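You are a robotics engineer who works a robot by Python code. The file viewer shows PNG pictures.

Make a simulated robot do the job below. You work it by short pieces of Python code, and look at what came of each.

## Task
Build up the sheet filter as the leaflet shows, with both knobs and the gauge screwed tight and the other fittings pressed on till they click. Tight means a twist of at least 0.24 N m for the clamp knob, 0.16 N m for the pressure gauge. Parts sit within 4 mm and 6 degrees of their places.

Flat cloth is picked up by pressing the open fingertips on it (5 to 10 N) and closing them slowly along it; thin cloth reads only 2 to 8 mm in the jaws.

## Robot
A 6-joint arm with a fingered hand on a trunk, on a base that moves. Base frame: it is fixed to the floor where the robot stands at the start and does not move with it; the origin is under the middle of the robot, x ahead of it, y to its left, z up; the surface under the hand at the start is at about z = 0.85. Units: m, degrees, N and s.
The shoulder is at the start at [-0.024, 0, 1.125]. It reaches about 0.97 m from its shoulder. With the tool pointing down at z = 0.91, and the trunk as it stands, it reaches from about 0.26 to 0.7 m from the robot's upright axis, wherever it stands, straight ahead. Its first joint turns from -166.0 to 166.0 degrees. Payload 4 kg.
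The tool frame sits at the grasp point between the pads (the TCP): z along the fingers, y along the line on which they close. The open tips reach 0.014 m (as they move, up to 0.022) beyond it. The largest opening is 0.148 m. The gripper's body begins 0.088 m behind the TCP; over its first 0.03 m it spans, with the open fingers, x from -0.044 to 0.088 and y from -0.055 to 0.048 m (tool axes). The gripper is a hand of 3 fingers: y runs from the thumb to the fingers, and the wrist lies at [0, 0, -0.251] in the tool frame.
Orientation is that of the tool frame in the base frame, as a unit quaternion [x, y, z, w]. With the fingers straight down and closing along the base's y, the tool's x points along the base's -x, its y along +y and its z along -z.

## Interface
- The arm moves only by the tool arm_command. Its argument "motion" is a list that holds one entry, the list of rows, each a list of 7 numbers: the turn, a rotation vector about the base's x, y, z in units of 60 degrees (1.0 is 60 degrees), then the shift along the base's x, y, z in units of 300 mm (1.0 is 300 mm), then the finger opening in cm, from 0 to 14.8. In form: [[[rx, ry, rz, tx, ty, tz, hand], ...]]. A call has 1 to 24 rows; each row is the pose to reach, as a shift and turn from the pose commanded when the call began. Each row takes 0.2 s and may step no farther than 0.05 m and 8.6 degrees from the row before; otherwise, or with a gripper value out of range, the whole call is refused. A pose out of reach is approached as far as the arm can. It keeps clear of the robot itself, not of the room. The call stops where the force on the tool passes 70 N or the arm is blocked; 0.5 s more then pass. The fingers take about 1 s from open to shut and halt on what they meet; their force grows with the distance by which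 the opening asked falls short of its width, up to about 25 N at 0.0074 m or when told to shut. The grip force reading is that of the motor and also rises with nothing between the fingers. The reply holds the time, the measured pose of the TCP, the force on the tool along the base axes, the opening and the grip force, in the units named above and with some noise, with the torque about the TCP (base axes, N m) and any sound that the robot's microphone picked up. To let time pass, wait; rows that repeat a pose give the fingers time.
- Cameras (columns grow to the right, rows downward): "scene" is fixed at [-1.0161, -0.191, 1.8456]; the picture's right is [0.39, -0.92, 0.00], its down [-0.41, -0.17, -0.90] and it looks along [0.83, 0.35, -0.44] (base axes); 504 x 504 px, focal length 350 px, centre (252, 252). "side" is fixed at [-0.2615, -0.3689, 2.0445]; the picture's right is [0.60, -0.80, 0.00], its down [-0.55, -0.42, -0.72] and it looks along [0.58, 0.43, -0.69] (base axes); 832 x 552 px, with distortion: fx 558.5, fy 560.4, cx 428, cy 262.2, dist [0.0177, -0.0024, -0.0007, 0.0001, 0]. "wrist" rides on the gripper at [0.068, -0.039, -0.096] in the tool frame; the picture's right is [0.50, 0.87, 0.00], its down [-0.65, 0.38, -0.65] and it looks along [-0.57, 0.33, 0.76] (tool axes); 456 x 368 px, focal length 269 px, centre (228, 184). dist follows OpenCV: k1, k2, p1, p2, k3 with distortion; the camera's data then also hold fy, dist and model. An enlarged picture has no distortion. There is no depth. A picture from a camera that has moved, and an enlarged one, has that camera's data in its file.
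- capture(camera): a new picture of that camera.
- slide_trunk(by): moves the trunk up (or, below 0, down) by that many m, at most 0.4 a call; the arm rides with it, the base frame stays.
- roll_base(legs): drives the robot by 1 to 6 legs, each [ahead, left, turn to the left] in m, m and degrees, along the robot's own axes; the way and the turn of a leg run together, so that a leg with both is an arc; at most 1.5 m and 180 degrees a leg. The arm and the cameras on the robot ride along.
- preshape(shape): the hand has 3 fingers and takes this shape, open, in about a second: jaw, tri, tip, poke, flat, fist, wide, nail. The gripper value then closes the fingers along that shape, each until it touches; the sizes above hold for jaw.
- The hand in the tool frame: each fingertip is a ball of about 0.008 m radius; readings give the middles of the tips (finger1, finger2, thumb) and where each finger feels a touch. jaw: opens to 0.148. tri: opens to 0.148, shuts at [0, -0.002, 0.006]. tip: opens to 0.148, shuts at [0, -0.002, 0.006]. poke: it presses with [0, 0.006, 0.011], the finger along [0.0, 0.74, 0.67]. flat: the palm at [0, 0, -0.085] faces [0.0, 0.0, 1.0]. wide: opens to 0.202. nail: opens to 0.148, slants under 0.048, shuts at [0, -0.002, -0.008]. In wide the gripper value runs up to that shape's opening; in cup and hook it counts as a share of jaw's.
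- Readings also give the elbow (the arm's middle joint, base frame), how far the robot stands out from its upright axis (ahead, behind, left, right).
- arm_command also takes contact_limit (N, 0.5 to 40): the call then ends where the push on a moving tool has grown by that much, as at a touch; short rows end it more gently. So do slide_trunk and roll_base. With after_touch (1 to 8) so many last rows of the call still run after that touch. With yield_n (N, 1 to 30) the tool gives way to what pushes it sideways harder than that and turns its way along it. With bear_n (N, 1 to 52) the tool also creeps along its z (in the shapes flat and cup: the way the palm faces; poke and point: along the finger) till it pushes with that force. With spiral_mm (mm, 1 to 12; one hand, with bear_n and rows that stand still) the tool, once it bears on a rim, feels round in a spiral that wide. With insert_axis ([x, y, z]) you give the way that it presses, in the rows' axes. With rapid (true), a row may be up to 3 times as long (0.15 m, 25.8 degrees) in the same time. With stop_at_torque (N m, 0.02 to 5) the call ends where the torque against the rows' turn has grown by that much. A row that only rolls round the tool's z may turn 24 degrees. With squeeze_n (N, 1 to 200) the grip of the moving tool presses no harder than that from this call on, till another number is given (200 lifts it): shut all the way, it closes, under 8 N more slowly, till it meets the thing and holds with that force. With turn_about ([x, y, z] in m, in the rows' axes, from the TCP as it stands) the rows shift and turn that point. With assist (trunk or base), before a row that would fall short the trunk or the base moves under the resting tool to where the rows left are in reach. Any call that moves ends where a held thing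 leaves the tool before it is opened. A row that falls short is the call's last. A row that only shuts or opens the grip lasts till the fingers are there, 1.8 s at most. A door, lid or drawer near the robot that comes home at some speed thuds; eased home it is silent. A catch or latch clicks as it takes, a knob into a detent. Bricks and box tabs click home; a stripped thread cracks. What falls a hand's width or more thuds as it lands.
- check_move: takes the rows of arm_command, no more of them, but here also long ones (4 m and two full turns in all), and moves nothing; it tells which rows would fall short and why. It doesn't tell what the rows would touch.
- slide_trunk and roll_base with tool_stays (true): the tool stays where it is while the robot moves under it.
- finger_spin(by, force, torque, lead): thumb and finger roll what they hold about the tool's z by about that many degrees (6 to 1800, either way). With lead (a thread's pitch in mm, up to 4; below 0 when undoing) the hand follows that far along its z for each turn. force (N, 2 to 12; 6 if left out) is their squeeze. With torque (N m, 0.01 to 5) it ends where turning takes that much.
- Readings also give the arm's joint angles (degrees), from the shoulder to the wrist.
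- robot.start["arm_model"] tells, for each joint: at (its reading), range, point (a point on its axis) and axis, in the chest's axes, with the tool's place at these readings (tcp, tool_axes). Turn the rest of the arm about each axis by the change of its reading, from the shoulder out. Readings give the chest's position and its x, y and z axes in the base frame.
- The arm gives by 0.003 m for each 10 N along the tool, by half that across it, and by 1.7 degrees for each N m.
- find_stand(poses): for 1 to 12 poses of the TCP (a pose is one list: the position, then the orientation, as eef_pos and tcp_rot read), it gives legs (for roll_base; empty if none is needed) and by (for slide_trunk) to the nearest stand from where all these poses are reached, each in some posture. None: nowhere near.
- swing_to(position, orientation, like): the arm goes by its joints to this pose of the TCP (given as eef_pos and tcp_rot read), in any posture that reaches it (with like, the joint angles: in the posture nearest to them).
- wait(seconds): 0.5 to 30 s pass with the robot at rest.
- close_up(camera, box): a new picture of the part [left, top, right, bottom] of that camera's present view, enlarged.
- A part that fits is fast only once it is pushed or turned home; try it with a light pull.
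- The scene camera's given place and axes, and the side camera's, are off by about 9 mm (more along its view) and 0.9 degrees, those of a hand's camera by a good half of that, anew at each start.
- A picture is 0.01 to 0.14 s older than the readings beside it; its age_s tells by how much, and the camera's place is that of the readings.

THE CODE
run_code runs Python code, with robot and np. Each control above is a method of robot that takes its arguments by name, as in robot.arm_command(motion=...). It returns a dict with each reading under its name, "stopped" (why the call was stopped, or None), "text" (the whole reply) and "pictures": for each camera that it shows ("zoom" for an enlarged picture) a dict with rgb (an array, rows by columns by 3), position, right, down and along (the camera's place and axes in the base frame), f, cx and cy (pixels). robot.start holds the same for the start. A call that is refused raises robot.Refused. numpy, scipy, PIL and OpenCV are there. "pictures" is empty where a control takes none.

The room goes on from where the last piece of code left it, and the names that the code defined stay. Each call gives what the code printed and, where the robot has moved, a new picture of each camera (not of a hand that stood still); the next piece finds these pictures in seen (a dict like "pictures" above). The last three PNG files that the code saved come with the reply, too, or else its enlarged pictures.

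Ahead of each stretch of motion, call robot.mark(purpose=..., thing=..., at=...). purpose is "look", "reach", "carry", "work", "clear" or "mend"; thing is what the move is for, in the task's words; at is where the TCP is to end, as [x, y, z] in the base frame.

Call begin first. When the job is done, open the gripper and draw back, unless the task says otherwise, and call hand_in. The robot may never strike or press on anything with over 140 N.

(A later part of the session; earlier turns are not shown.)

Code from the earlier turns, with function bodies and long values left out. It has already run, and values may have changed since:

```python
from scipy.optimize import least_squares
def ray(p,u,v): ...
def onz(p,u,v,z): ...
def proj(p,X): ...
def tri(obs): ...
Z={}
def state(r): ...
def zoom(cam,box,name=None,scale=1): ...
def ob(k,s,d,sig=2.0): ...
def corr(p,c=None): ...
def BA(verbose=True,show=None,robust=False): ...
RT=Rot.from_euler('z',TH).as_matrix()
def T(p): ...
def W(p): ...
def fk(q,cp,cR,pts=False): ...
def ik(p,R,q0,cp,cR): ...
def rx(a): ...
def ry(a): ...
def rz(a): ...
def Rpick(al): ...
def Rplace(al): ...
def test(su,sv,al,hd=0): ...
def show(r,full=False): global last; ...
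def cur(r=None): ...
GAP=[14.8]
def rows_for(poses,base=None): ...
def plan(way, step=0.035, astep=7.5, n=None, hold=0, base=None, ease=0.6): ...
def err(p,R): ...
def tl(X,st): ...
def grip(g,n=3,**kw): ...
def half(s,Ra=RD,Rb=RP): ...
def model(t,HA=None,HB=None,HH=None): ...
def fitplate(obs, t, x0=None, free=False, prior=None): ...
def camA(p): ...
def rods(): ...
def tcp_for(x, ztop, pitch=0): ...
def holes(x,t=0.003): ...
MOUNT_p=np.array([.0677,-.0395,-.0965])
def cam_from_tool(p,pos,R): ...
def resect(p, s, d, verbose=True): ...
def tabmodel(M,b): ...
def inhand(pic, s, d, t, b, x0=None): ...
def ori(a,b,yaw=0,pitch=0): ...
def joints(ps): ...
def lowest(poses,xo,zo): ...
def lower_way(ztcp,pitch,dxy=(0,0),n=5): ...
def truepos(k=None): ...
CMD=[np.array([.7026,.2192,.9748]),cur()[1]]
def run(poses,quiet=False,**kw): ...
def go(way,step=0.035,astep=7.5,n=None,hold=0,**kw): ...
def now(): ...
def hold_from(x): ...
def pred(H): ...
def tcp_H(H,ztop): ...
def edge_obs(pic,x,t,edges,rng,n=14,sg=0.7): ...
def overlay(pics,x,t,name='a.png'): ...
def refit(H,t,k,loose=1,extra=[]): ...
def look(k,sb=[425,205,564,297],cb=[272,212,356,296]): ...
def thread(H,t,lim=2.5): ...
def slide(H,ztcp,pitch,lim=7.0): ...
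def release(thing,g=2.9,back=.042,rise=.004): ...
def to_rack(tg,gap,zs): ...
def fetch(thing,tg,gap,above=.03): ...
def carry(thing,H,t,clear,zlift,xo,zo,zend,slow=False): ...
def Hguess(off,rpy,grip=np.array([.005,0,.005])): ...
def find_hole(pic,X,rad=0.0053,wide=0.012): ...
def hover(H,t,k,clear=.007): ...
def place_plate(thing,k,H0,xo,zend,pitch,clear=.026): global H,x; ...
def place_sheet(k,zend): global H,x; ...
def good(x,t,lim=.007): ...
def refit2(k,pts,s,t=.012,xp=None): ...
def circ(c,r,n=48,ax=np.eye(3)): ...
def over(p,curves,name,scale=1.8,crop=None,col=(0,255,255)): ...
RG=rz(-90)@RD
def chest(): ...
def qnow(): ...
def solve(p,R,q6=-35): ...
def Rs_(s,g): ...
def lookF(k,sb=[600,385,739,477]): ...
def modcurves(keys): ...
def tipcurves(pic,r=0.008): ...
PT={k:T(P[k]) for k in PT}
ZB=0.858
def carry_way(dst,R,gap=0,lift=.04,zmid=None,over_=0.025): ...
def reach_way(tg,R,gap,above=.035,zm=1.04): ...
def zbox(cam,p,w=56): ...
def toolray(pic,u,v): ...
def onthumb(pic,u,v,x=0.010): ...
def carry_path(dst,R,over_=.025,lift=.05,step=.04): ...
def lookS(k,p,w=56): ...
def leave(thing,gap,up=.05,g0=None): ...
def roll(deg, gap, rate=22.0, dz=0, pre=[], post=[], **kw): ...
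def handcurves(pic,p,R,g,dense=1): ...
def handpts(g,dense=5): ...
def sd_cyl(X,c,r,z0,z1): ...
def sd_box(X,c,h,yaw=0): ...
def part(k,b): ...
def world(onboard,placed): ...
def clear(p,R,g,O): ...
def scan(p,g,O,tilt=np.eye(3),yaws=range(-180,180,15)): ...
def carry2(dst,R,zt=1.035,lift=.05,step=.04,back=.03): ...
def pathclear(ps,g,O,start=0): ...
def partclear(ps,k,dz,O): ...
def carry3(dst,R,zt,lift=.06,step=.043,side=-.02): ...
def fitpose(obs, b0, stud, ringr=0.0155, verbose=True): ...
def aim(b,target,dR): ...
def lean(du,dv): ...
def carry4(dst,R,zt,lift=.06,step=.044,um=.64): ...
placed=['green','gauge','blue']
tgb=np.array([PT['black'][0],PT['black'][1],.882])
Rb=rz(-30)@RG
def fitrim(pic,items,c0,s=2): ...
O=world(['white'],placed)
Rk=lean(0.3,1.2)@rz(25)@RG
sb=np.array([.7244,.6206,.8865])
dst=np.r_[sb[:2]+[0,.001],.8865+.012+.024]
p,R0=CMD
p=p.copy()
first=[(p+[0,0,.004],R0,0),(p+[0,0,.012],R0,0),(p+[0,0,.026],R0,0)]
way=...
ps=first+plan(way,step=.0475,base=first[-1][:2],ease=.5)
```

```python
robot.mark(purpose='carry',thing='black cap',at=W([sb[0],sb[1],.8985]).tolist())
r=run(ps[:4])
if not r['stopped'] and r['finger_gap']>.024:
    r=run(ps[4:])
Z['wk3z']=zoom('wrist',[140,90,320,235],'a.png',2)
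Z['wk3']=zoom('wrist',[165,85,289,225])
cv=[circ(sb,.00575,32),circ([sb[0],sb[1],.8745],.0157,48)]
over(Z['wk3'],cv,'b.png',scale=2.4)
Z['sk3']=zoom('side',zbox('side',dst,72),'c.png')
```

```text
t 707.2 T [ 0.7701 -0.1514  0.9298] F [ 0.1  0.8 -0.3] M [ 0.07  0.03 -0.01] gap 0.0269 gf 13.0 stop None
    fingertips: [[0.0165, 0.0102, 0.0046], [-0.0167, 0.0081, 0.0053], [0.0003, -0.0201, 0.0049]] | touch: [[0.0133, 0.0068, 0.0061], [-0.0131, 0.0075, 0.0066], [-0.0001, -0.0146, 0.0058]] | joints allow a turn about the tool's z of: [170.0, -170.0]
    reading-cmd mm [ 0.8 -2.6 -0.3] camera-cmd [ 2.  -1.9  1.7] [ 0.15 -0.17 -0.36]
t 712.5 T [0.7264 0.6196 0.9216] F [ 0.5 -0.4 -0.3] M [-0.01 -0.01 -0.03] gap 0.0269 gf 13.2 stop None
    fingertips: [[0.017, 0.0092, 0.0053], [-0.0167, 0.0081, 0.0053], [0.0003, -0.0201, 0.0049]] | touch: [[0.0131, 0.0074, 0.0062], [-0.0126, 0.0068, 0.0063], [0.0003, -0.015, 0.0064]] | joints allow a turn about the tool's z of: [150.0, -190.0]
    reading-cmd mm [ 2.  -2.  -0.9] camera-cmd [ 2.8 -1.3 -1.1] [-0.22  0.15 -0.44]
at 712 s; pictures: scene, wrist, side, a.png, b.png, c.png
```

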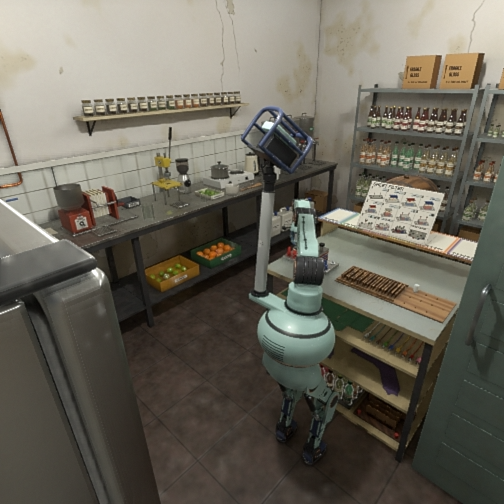

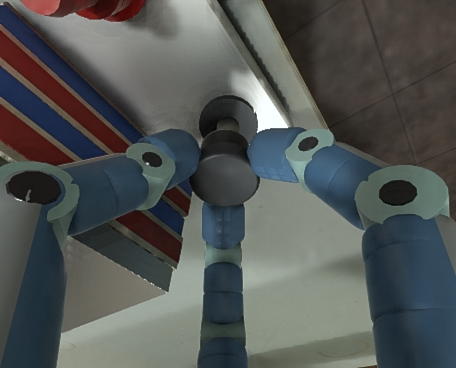

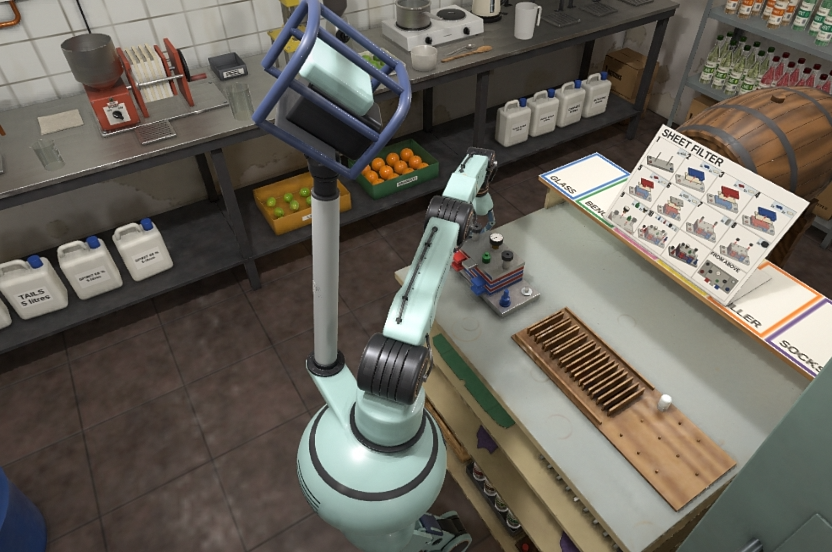

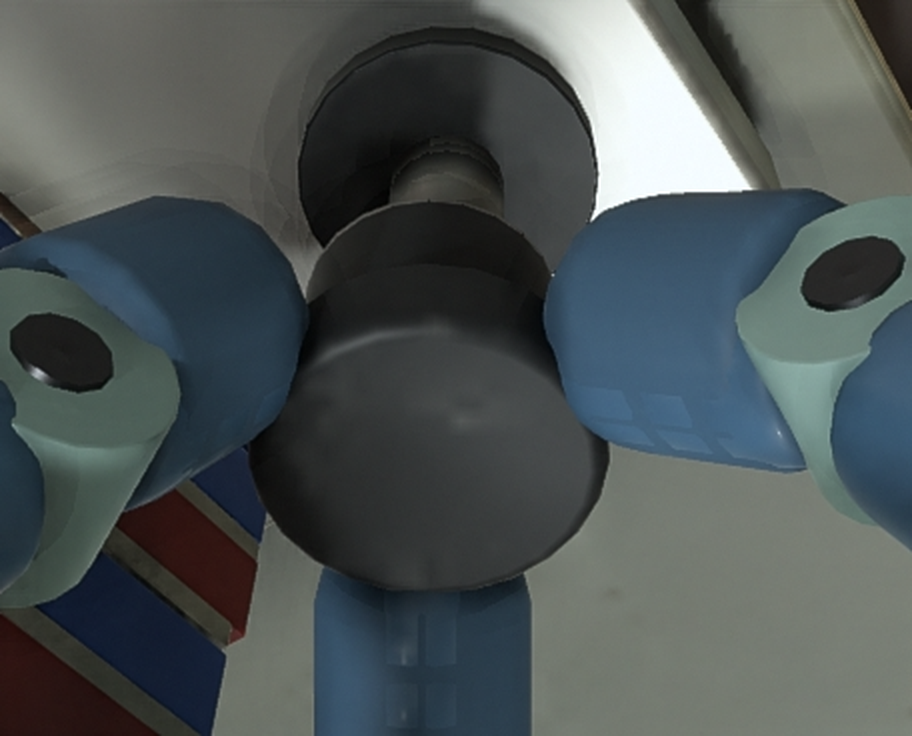

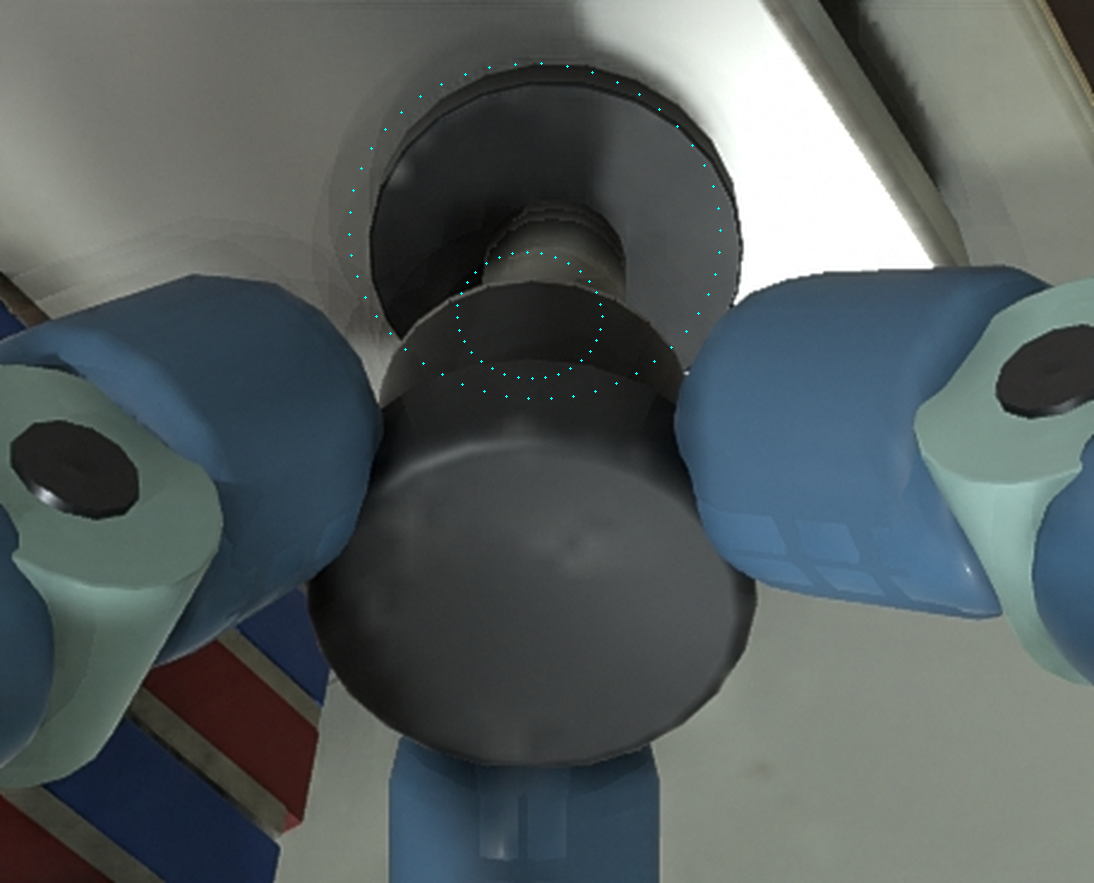

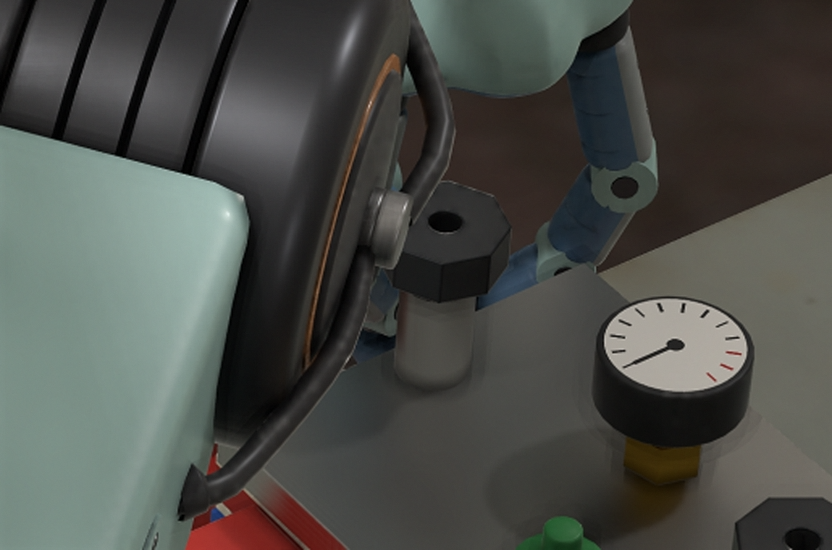

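```python
def rimres(q,c,r_,pts,s,A=np.eye(3)):
    uv=proj(q,circ(c,r_,720,A)@RT.T)*s;res=[]
    for pt in pts:
        d=np.linalg.norm(uv-pt,axis=1);i=min(d.argmin(),719);t=uv[i+1]-uv[i];n=np.array([t[1],-t[0]]);n/=np.linalg.norm(n);res.append((pt-uv[i])@n)
    return res
def edgepts(pic,pts0,c,s,half_=7):
    # refine rough points radially from image centre c to the strongest gradient
    from scipy.ndimage import map_coordinates,gaussian_filter
    g=gaussian_filter(pic['rgb'].astype(float).mean(2),.6);out=[]
    for pt in pts0:
        pt=np.array(pt,float);d=pt-c;d/=np.linalg.norm(d);t=np.arange(-half_,half_+.01,.25)
        X=(pt[None]+t[:,None]*d)/s-.5;v=map_coordinates(g,[X[:,1],X[:,0]],order=1);k=np.abs(np.gradient(v)).argmax();out.append(pt+t[k]*d)
    return np.array(out)
pic=Z['wk3'];q=corr(pic);s=2.4
ring=[(371,245),(374,285),(384,318),(385,190),(412,140),(470,99),(555,83),(640,100),(700,146),(733,200),(743,250),(739,290)]
skirt=[(381,398),(392,358),(425,318),(475,291),(533,281),(590,292),(640,321),(672,356)]
head=[(309,600),(320,660),(360,712),(420,748),(480,762),(535,766),(600,758),(660,738),(715,695),(748,640),(757,598)]
hp=T(pic['position']-pic['st']['R']@MOUNT_p);Rt=RT.T@pic['st']['R'];print('hand',hp)
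for zfix in (True,False):
    sol=least_squares(lambda x:rimres(q,[x[0],x[1],.8745 if zfix else x[2]],x[3] if zfix else .0157,ring,s),[.7244,.62,.8745,.0157],x_scale=.001);print('ring',sol.x.round(4),np.round(sol.fun,1))
    if zfix: rc=sol.x.copy()
A=Rt@np.diag([1,-1,-1])
for dz in (.023,.024,.025):
    sol=least_squares(lambda x:rimres(q,hp+Rt@[x[0],x[1],dz],x[2],skirt,s,A),[0,0,.011],x_scale=.001);b=hp+Rt@[sol.x[0],sol.x[1],dz];print('skirt',dz,sol.x.round(4),np.round(sol.fun,1),'b',b,'b-ring',((b[:2]-rc[:2])*1000).round(1))
for dz in (.001,.002,.003):
    sol=least_squares(lambda x:rimres(q,hp+Rt@[x[0],x[1],dz],x[2],head,s,A),[0,0,.0145],x_scale=.001);print('head',dz,sol.x.round(4),np.round(sol.fun,1))
b=hp+Rt@[0,-.0004,.024];print('by touch',b,((b[:2]-rc[:2])*1000).round(1))
```

```text
hand [0.7272 0.6203 0.9214]
ring [ 0.7269  0.6211 -0.4194  0.0159] [ 1.4 -0.2 -2.3  3.5 -1.5 -1.6  0.3 -1.3  0.9  0.9  0.2 -0.6]
ring [0.7261 0.6216 0.8762 0.0157] [ 1.4 -0.2 -2.3  3.5 -1.5 -1.6  0.3 -1.3  0.9  0.9  0.2 -0.6]
skirt 0.023 [ 0.001  -0.0007  0.0114] [ 0.6 -0.4 -0.2  0.1 -0.7  0.5  1.2 -1. ] b [0.7259 0.6203 0.8984] b-ring [-1.  -0.7]
skirt 0.024 [ 0.0004 -0.0004  0.0115] [ 0.6 -0.4 -0.2  0.1 -0.7  0.5  1.2 -1. ] b [0.7264 0.6199 0.8975] b-ring [-0.4 -1.2]
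skirt 0.025 [-0.0002 -0.0001  0.0116] [ 0.6 -0.4 -0.2  0.1 -0.7  0.5  1.2 -1. ] b [0.727  0.6195 0.8965] b-ring [ 0.1 -1.6]
head 0.001 [ 0.0008 -0.0006  0.0145] [ 3.7 -1.9 -3.5 -2.4  1.5  2.2  2.1 -0.4  0.4  0.3 -1.7]
head 0.002 [ 0.     -0.0001  0.0147] [ 3.7 -1.9 -3.5 -2.4  1.5  2.2  2.1 -0.4  0.4  0.3 -1.7]
head 0.003 [-0.0007  0.0003  0.0149] [ 3.7 -1.9 -3.5 -2.4  1.5  2.2  2.1 -0.4  0.4  0.3 -1.7]
by touch [0.7266 0.6196 0.8975] [-0.3 -1.5]
at 712 s; pictures: none, as the robot has not moved
```

```python
p=CMD[0]+[.0010,.0008,-.0075]
r=go([(p,Rk,0)],n=3,contact_limit=4,quiet=True)
Z['wk4']=zoom('wrist',[165,85,289,225])
cv=[circ([rc[0],rc[1],.8865],.00575,32),circ([rc[0],rc[1],.8745],.0159,48)]
over(Z['wk4'],cv,'b.png',scale=2.4)
```

```text
t 713.6 T [0.7258 0.6211 0.9154] F [ 0.5  0.8 -0.2] M [0.03 0.   0.03] gap 0.0269 gf 12.8 stop None
    reading-cmd mm [ 0.4 -1.3  0.4] camera-cmd [ 0.5 -1.3  0.6] [-0.12  0.11 -0.35]
at 714 s; pictures: scene, wrist, side, b.png
```

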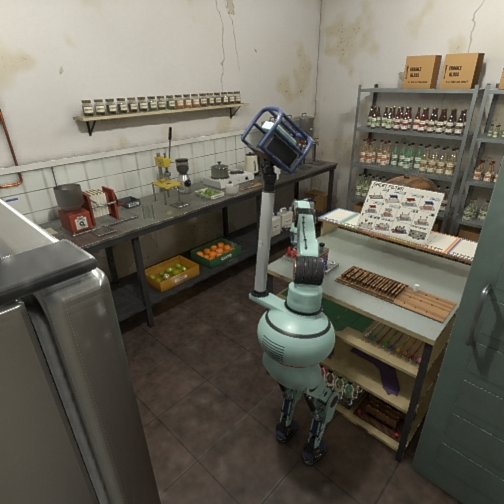

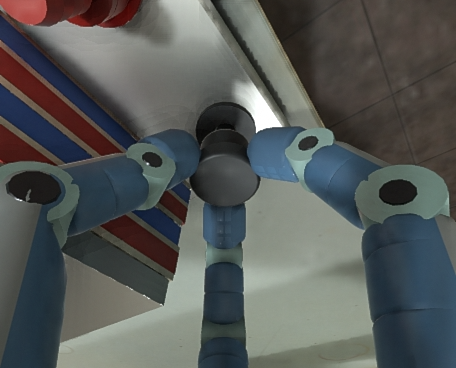

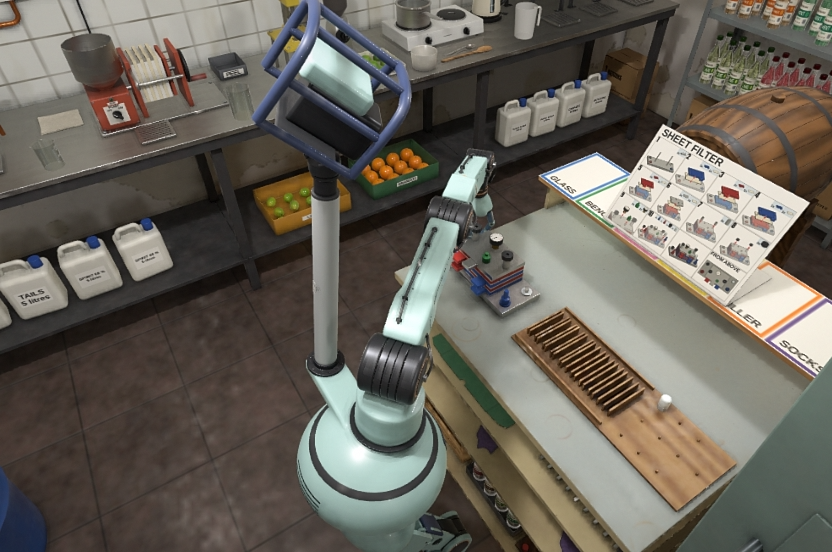

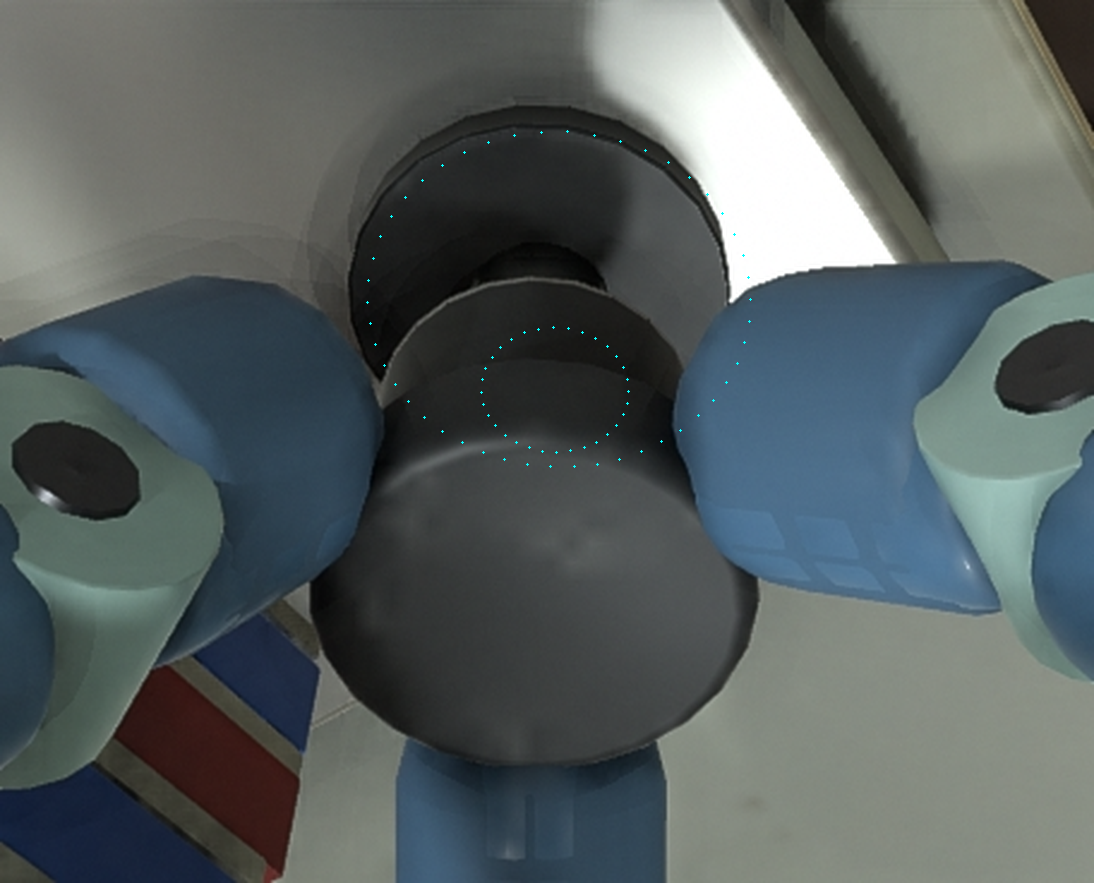

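```python
pic=Z['wk4'];q=corr(pic);s=2.4
ring4=[(349,285),(353,325),(366,358),(360,240),(390,185),(450,141),(535,125),(620,140),(685,188),(718,240),(729,290)]
skirt4=[(384,392),(394,355),(427,315),(477,289),(535,279),(592,290),(642,319),(674,354)]
hp=T(pic['position']-pic['st']['R']@MOUNT_p);Rt=RT.T@pic['st']['R'];print('hand',hp);A=Rt@np.diag([1,-1,-1])
for zr in (.8745,.876):
    sol=least_squares(lambda x:rimres(q,[x[0],x[1],zr],x[2],ring4,s),[.7244,.62,.0157],x_scale=.001);print('ring',zr,sol.x.round(4),np.round(sol.fun,1));rc4=sol.x
    sol=least_squares(lambda x:rimres(q,hp+Rt@[x[0],x[1],.0245],x[2],skirt4,s,A),[0,0,.011],x_scale=.001);b=hp+Rt@[sol.x[0],sol.x[1],.0245];print('skirt',sol.x.round(4),'b',b,'b-ring',((b[:2]-rc4[:2])*1000).round(1))
print('img right',T(pic['right']),'img down',T(pic['down']))
```

```text
hand [0.7259 0.6211 0.9156]
ring 0.8745 [0.7253 0.6201 0.0157] [-0.3 -0.9 -0.5  2.6 -0.2 -1.1  0.7 -1.5  0.6  0.5 -0.1]
skirt [ 0.     -0.0005  0.0115] b [0.7253 0.6204 0.8911] b-ring [-0.   0.3]
ring 0.876 [0.7246 0.6207 0.0155] [-0.3 -0.9 -0.5  2.6 -0.2 -1.1  0.7 -1.5  0.6  0.5 -0.1]
skirt [ 0.     -0.0005  0.0115] b [0.7253 0.6204 0.8911] b-ring [ 0.7 -0.3]
img right [ 0.5791  0.8149 -0.0243] img down [ 0.6211 -0.4217  0.6605]
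at 714 s; pictures: none, as the robot has not moved
```

```python
robot.mark(purpose='work',thing='black cap',at=W([sb[0],sb[1],.8975]).tolist())
p0=CMD[0].copy()
ps=[(p0+[0,-.00003*i,-.002*i],Rk,0) for i in range(1,11)]
r=run(ps,contact_limit=6)
Z['wk5']=zoom('wrist',[165,85,289,225],'b.png',2.4)
```

```text
t 716.2 T [0.7263 0.6212 0.9007] F [ 1.3 -0.9  2.6] M [-0.01 -0.01  0.  ] gap 0.0283 gf 12.6 stop stopped in row 10: the force on the tool changed by as much as was asked; the commanded pose now lies on the row's line, as far along as the tool got
    fingertips: [[0.0166, 0.0099, 0.0053], [-0.0167, 0.0081, 0.0053], [0.0003, -0.0201, 0.0049]] | touch: [[0.0131, 0.0069, 0.0048], [-0.0116, 0.0067, 0.0047], [0.0001, -0.0137, 0.0051]] | joints allow a turn about the tool's z of: [150.0, -190.0]
    reading-cmd mm [ 0.9 -0.9  0. ] camera-cmd [-0.1  0.1  0.3] [-0.12  0.11 -0.35]
at 716 s; pictures: scene, wrist, side, b.png
```

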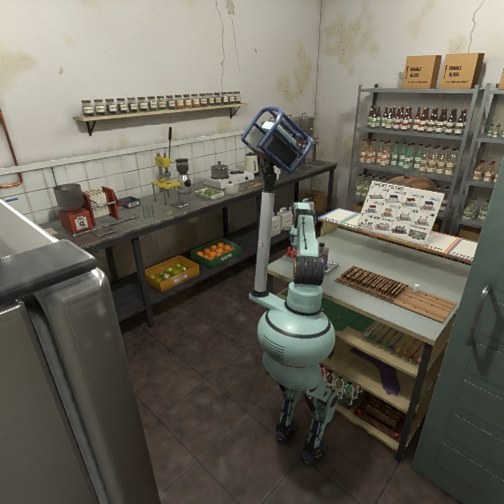

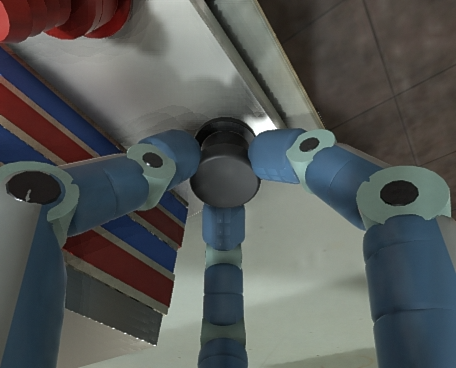

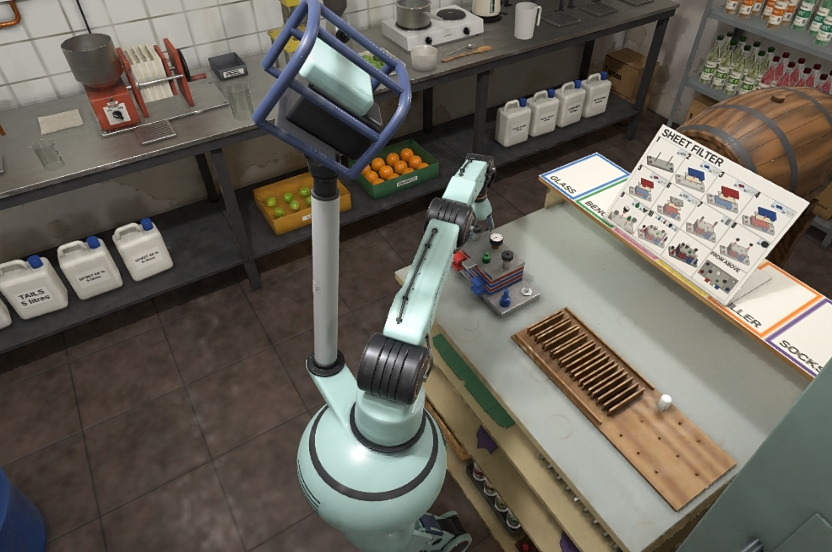

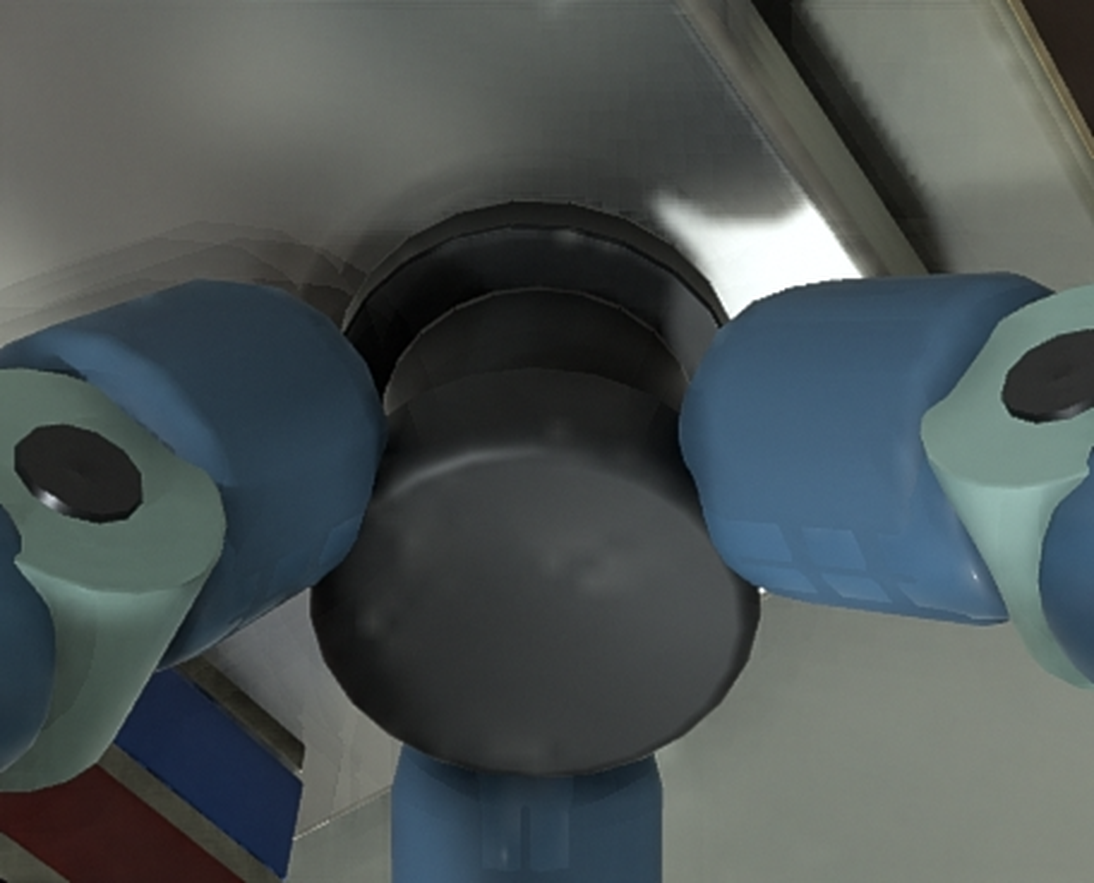

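```python
p0=CMD[0].copy()
ps=[(p0+[0,0,-d],Rk,0) for d in (.002,.004,.006,.006)]
r=run(ps,contact_limit=16,squeeze_n=20)
Z['wk6']=zoom('wrist',[165,85,289,225],'b.png',2.4)
```

```text
t 717.3 T [0.7248 0.6204 0.9004] F [-2.2 -3.5 10.9] M [ 0.05  0.05 -0.04] gap 0.0282 gf 19.7 stop None
    fingertips: [[0.0176, 0.0085, 0.0044], [-0.0168, 0.0087, 0.0036], [0.0003, -0.0187, 0.0053]] | touch: [[0.0137, 0.007, 0.0048], [-0.0124, 0.0068, 0.0045], [-0.0005, -0.0146, 0.0048]] | joints allow a turn about the tool's z of: [150.0, -190.0] | heard: snap
    reading-cmd mm [-0.6 -1.8  5.7] camera-cmd [-0.8 -1.7  3.9] [ 0.09  0.02 -0.51]
at 717 s; pictures: scene, wrist, side, b.png
```

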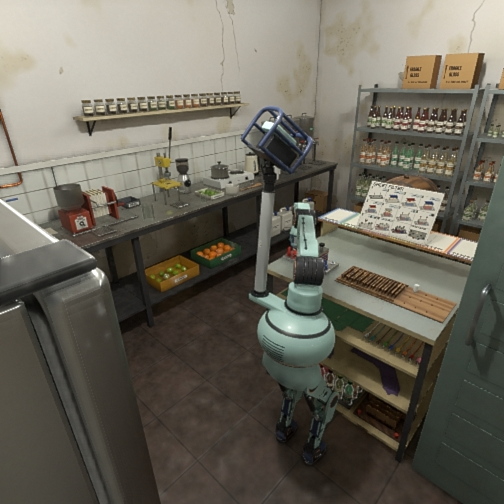

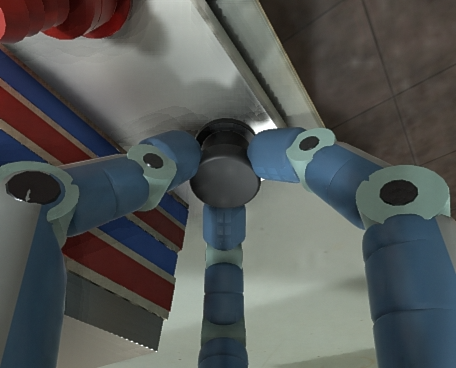

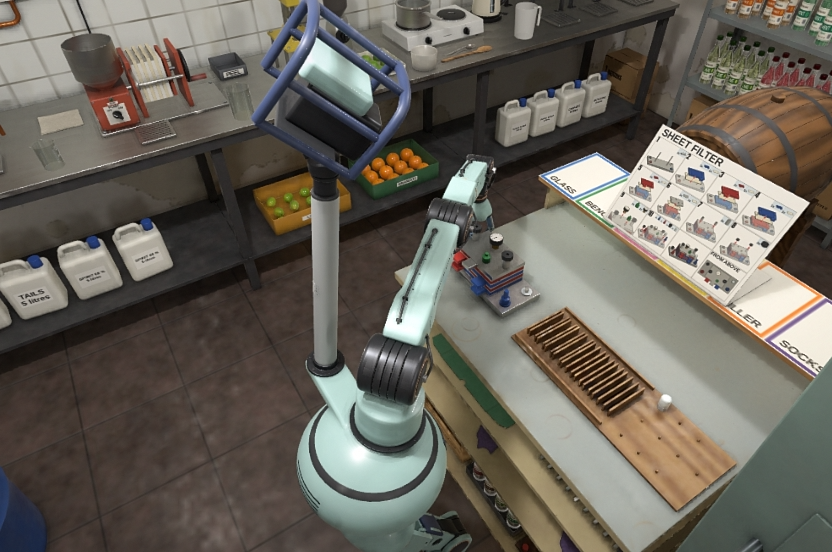

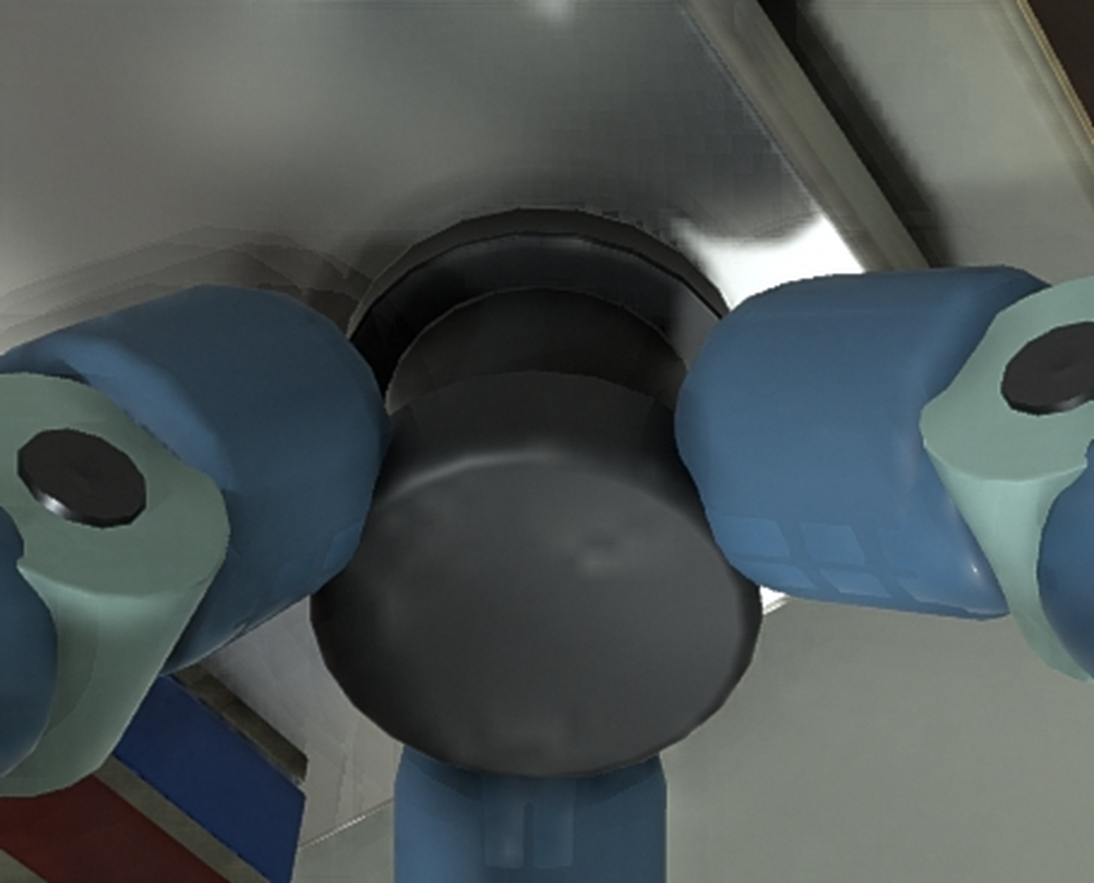

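```python
p0=CMD[0].copy();print(p0)
ps=[(np.array([p0[0],p0[1]-.0004,z]),Rk,0) for z in (.8985,.9008,.9020,.9020,.9020)]
r=run(ps)
Z['wk7']=zoom('wrist',[165,85,289,225],'b.png',2.4)
```

```text
[0.7254 0.6222 0.8947]
t 718.4 T [0.7244 0.6209 0.9011] F [ 0.  -1.2 -1.9] M [ 0.06  0.01 -0.01] gap 0.0281 gf 19.9 stop None
    mean force: [-0.93, 0.7, -1.61] | fingertips: [[0.0176, 0.0085, 0.0044], [-0.0167, 0.0096, 0.0042], [0.0003, -0.0187, 0.0053]] | touch: [[0.0131, 0.0072, 0.0053], [-0.0123, 0.0067, 0.0052], [-0.0014, -0.0158, 0.0051]] | joints allow a turn about the tool's z of: [150.0, -190.0]
    reading-cmd mm [-1.  -0.8 -0.9] camera-cmd [-0.3 -0.4 -1.7] [-0.01  0.06 -0.44]
at 718 s; pictures: scene, wrist, side, b.png
```

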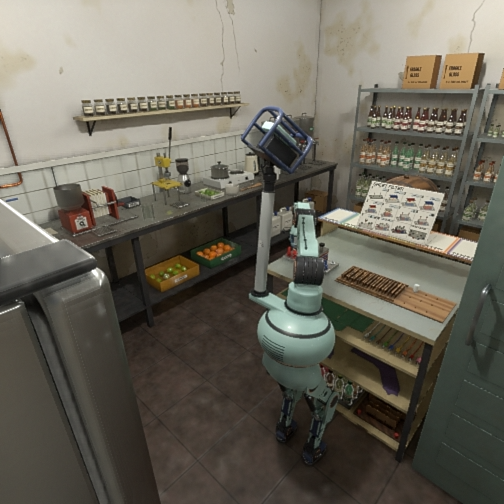

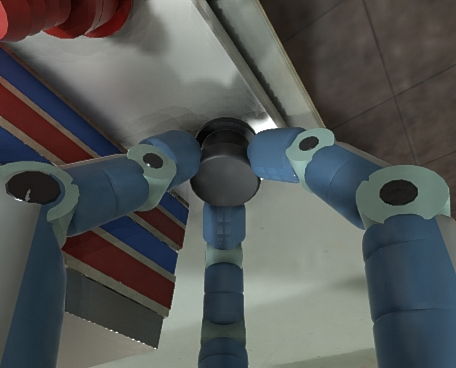

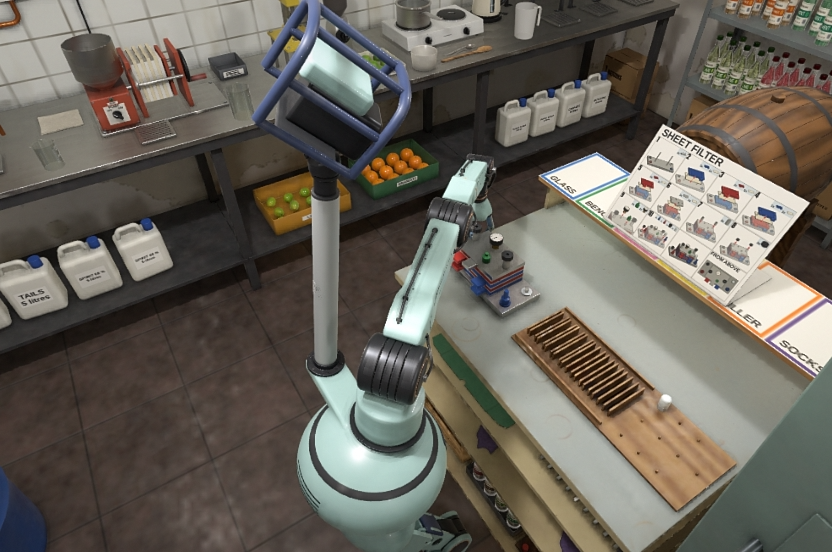

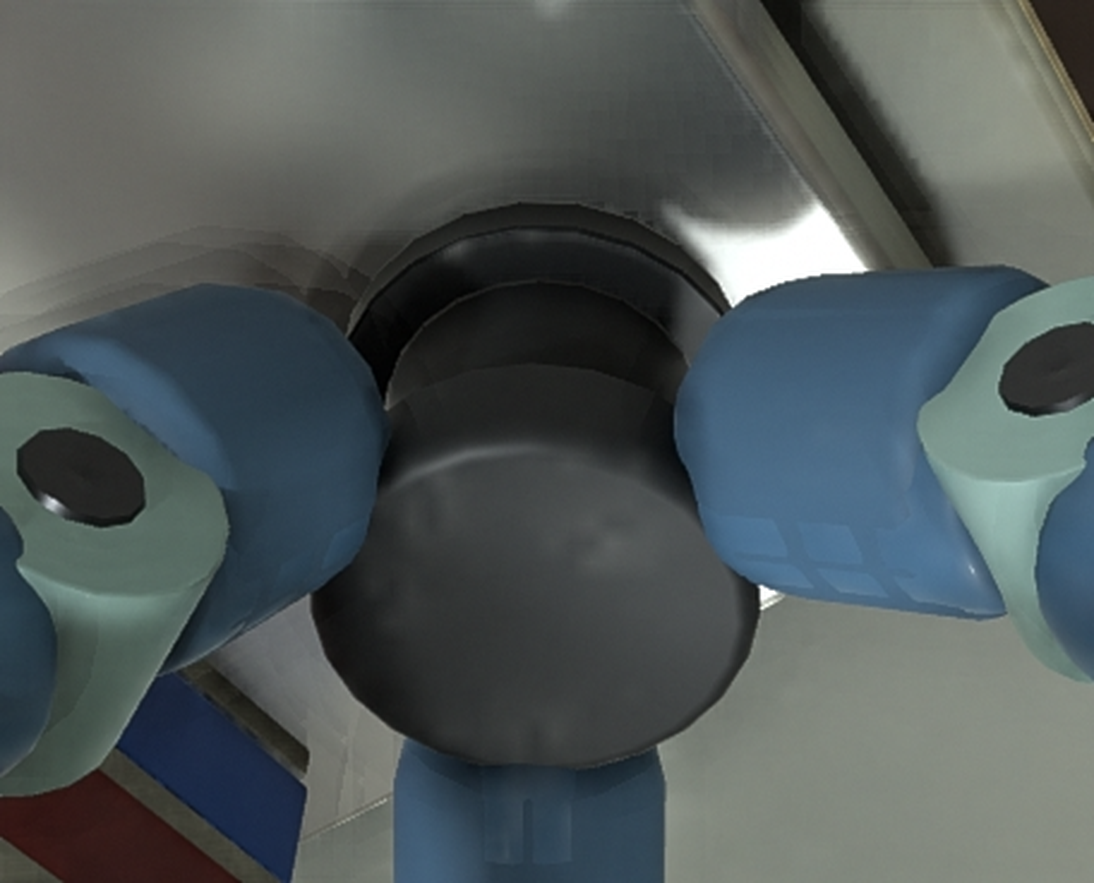

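```python
O=world(['white'],placed)
p0,R0=CMD;p0=p0.copy();p0[2]=.9008
up=-R0[:,2]
rel=[(p0,R0,3.1),(p0,R0,3.4),(p0+up*.002,R0,3.4),(p0+up*.012+[0,.0003,0],R0,3.4),(p0+up*.028+[0,.001,0],R0,3.4)]
pathclear(rel,None,O)
Rw=RG.copy()
tgw=np.array([.7722,-.0995,ZB+.032]);hov=tgw+[0,0,.036]
GAP0=GAP[0];GAP[0]=3.4
way=[(p0+[-.003,.006,.07],R0,3.4),([.70,.612,1.022],half(.03,R0,Rw),3.4),([.672,.45,1.038],half(.25,R0,Rw),3.5),([.725,.14,1.015],half(.72,R0,Rw),3.8),([tgw[0]-.004,tgw[1]+.025,.978],half(.99,R0,Rw),3.8),(hov,Rw,3.8)]
ps=rel+plan(way,step=.045,base=rel[-1][:2],ease=.5);GAP[0]=GAP0
print(len(ps));joints(ps)
pathclear(ps,None,world(['white'],placed+['black']))
print(np.round([p[0] for p in ps],3))
Ow=world([],placed+['black'])
for L in [(0,0),(0,-1),(0,-1.5),(1,-1.5),(0,-2)]:
    print(L,end=' ');scan([.730,.3655,.9065],.031,Ow,lean(*L),range(85,115,3))
```

```text
6kn 6kn 6kn 7kn 13kn
27
max joint step [ 5.  8. 12.  1.  5.  4.] min|J5| 56.0 end [ 26.  47.  67.   4.  60. -27.] 0.0
-2bl -0bl -1bl -0bl 6bl 13kn 15kn 18kn 17kn 19kn 23kn 26kn 25kn 24kn 29kn 54kn 88kn 121ra 117ra 112ra 108ra 104ra 98ra 79wh 65wh 36wh 16wh
[[ 0.725  0.622  0.901]
 [ 0.725  0.622  0.901]
 [ 0.725  0.622  0.903]
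 [ 0.725  0.622  0.913]
 [ 0.726  0.623  0.929]
 [ 0.725  0.627  0.95 ]
 [ 0.717  0.625  0.991]
 [ 0.699  0.611  1.022]
 [ 0.689  0.584  1.029]
 [ 0.681  0.542  1.034]
 [ 0.674  0.494  1.037]
 [ 0.672  0.449  1.038]
 [ 0.674  0.409  1.037]
 [ 0.678  0.369  1.036]
 [ 0.685  0.328  1.033]
 [ 0.693  0.288  1.03 ]
 [ 0.702  0.247  1.026]
 [ 0.711  0.207  1.022]
 [ 0.72   0.167  1.018]
 [ 0.728  0.127  1.014]
 [ 0.736  0.083  1.009]
 [ 0.746  0.038  1.005]
 [ 0.755 -0.005  0.999]
 [ 0.762 -0.043  0.99 ]
 [ 0.768 -0.072  0.979]
 [ 0.771 -0.092  0.948]
 [ 0.772 -0.099  0.926]]
(0, 0) 85:-2st 88:1st 91:3st 94:4kn 97:4kn 100:4kn 103:5kn 106:3st 109:1st 112:-1st
(0, -1) 85:-1st 88:1st 91:4st 94:6kn 97:6kn 100:6kn 103:6st 106:4st 109:1st 112:-1st
(0, -1.5) 85:-1st 88:2st 91:4st 94:6kn 97:6kn 100:7kn 103:6st 106:4st 109:2st 112:-1st
(1, -1.5) 85:-0st 88:2st 91:4st 94:6st 97:7kn 100:8kn 103:6st 106:4st 109:2st 112:-0st
(0, -2) 85:-0st 88:2st 91:4st 94:7st 97:7kn 100:7kn 103:6st 106:4st 109:2st 112:-1st
at 718 s; pictures: none, as the robot has not moved
```

```python
robot.mark(purpose='clear',thing='black cap',at=W(rel[-1][0]).tolist())
r=run(rel,quiet=True)
Z['wk8']=zoom('wrist',[100,40,350,242],'c.png',2)
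if not r['stopped']:
    placed.append('black')
    robot.mark(purpose='reach',thing='white dome',at=W(tgw).tolist())
    r=run(ps[5:],quiet=True)
    Z['ww0']=zoom('wrist',[140,60,320,220]);Z['sw0']=zoom('side',zbox('side',tgw,72))
    cv=modcurves(['white'])
    over(Z['ww0'],cv+tipcurves(Z['ww0']),'a.png',scale=2)
    over(Z['sw0'],cv+tipcurves(Z['sw0']),'b.png',scale=1.2)
```

```text
t 720.1 T [0.726  0.6205 0.9266] F [ 0.7 -0.7 -0.5] M [ 0.01  0.04 -0.01] gap 0.0332 gf 0.0 stop None
    reading-cmd mm [ 0.4 -2.9 -2.2] camera-cmd [ 0.  -1.9 -1.8] [-0.01  0.06 -0.44]
t 724.9 T [ 0.7674 -0.0993  0.927 ] F [-0.7 -1.2  0.5] M [-0.01  0.02 -0.04] gap 0.0388 gf 0.1 stop None
    reading-cmd mm [-4.8  0.2  1. ] camera-cmd [-3.2  0.7  0.2] [ 0.19  0.28 -0.51]
at 725 s; pictures: scene, wrist, side, c.png, a.png, b.png
```

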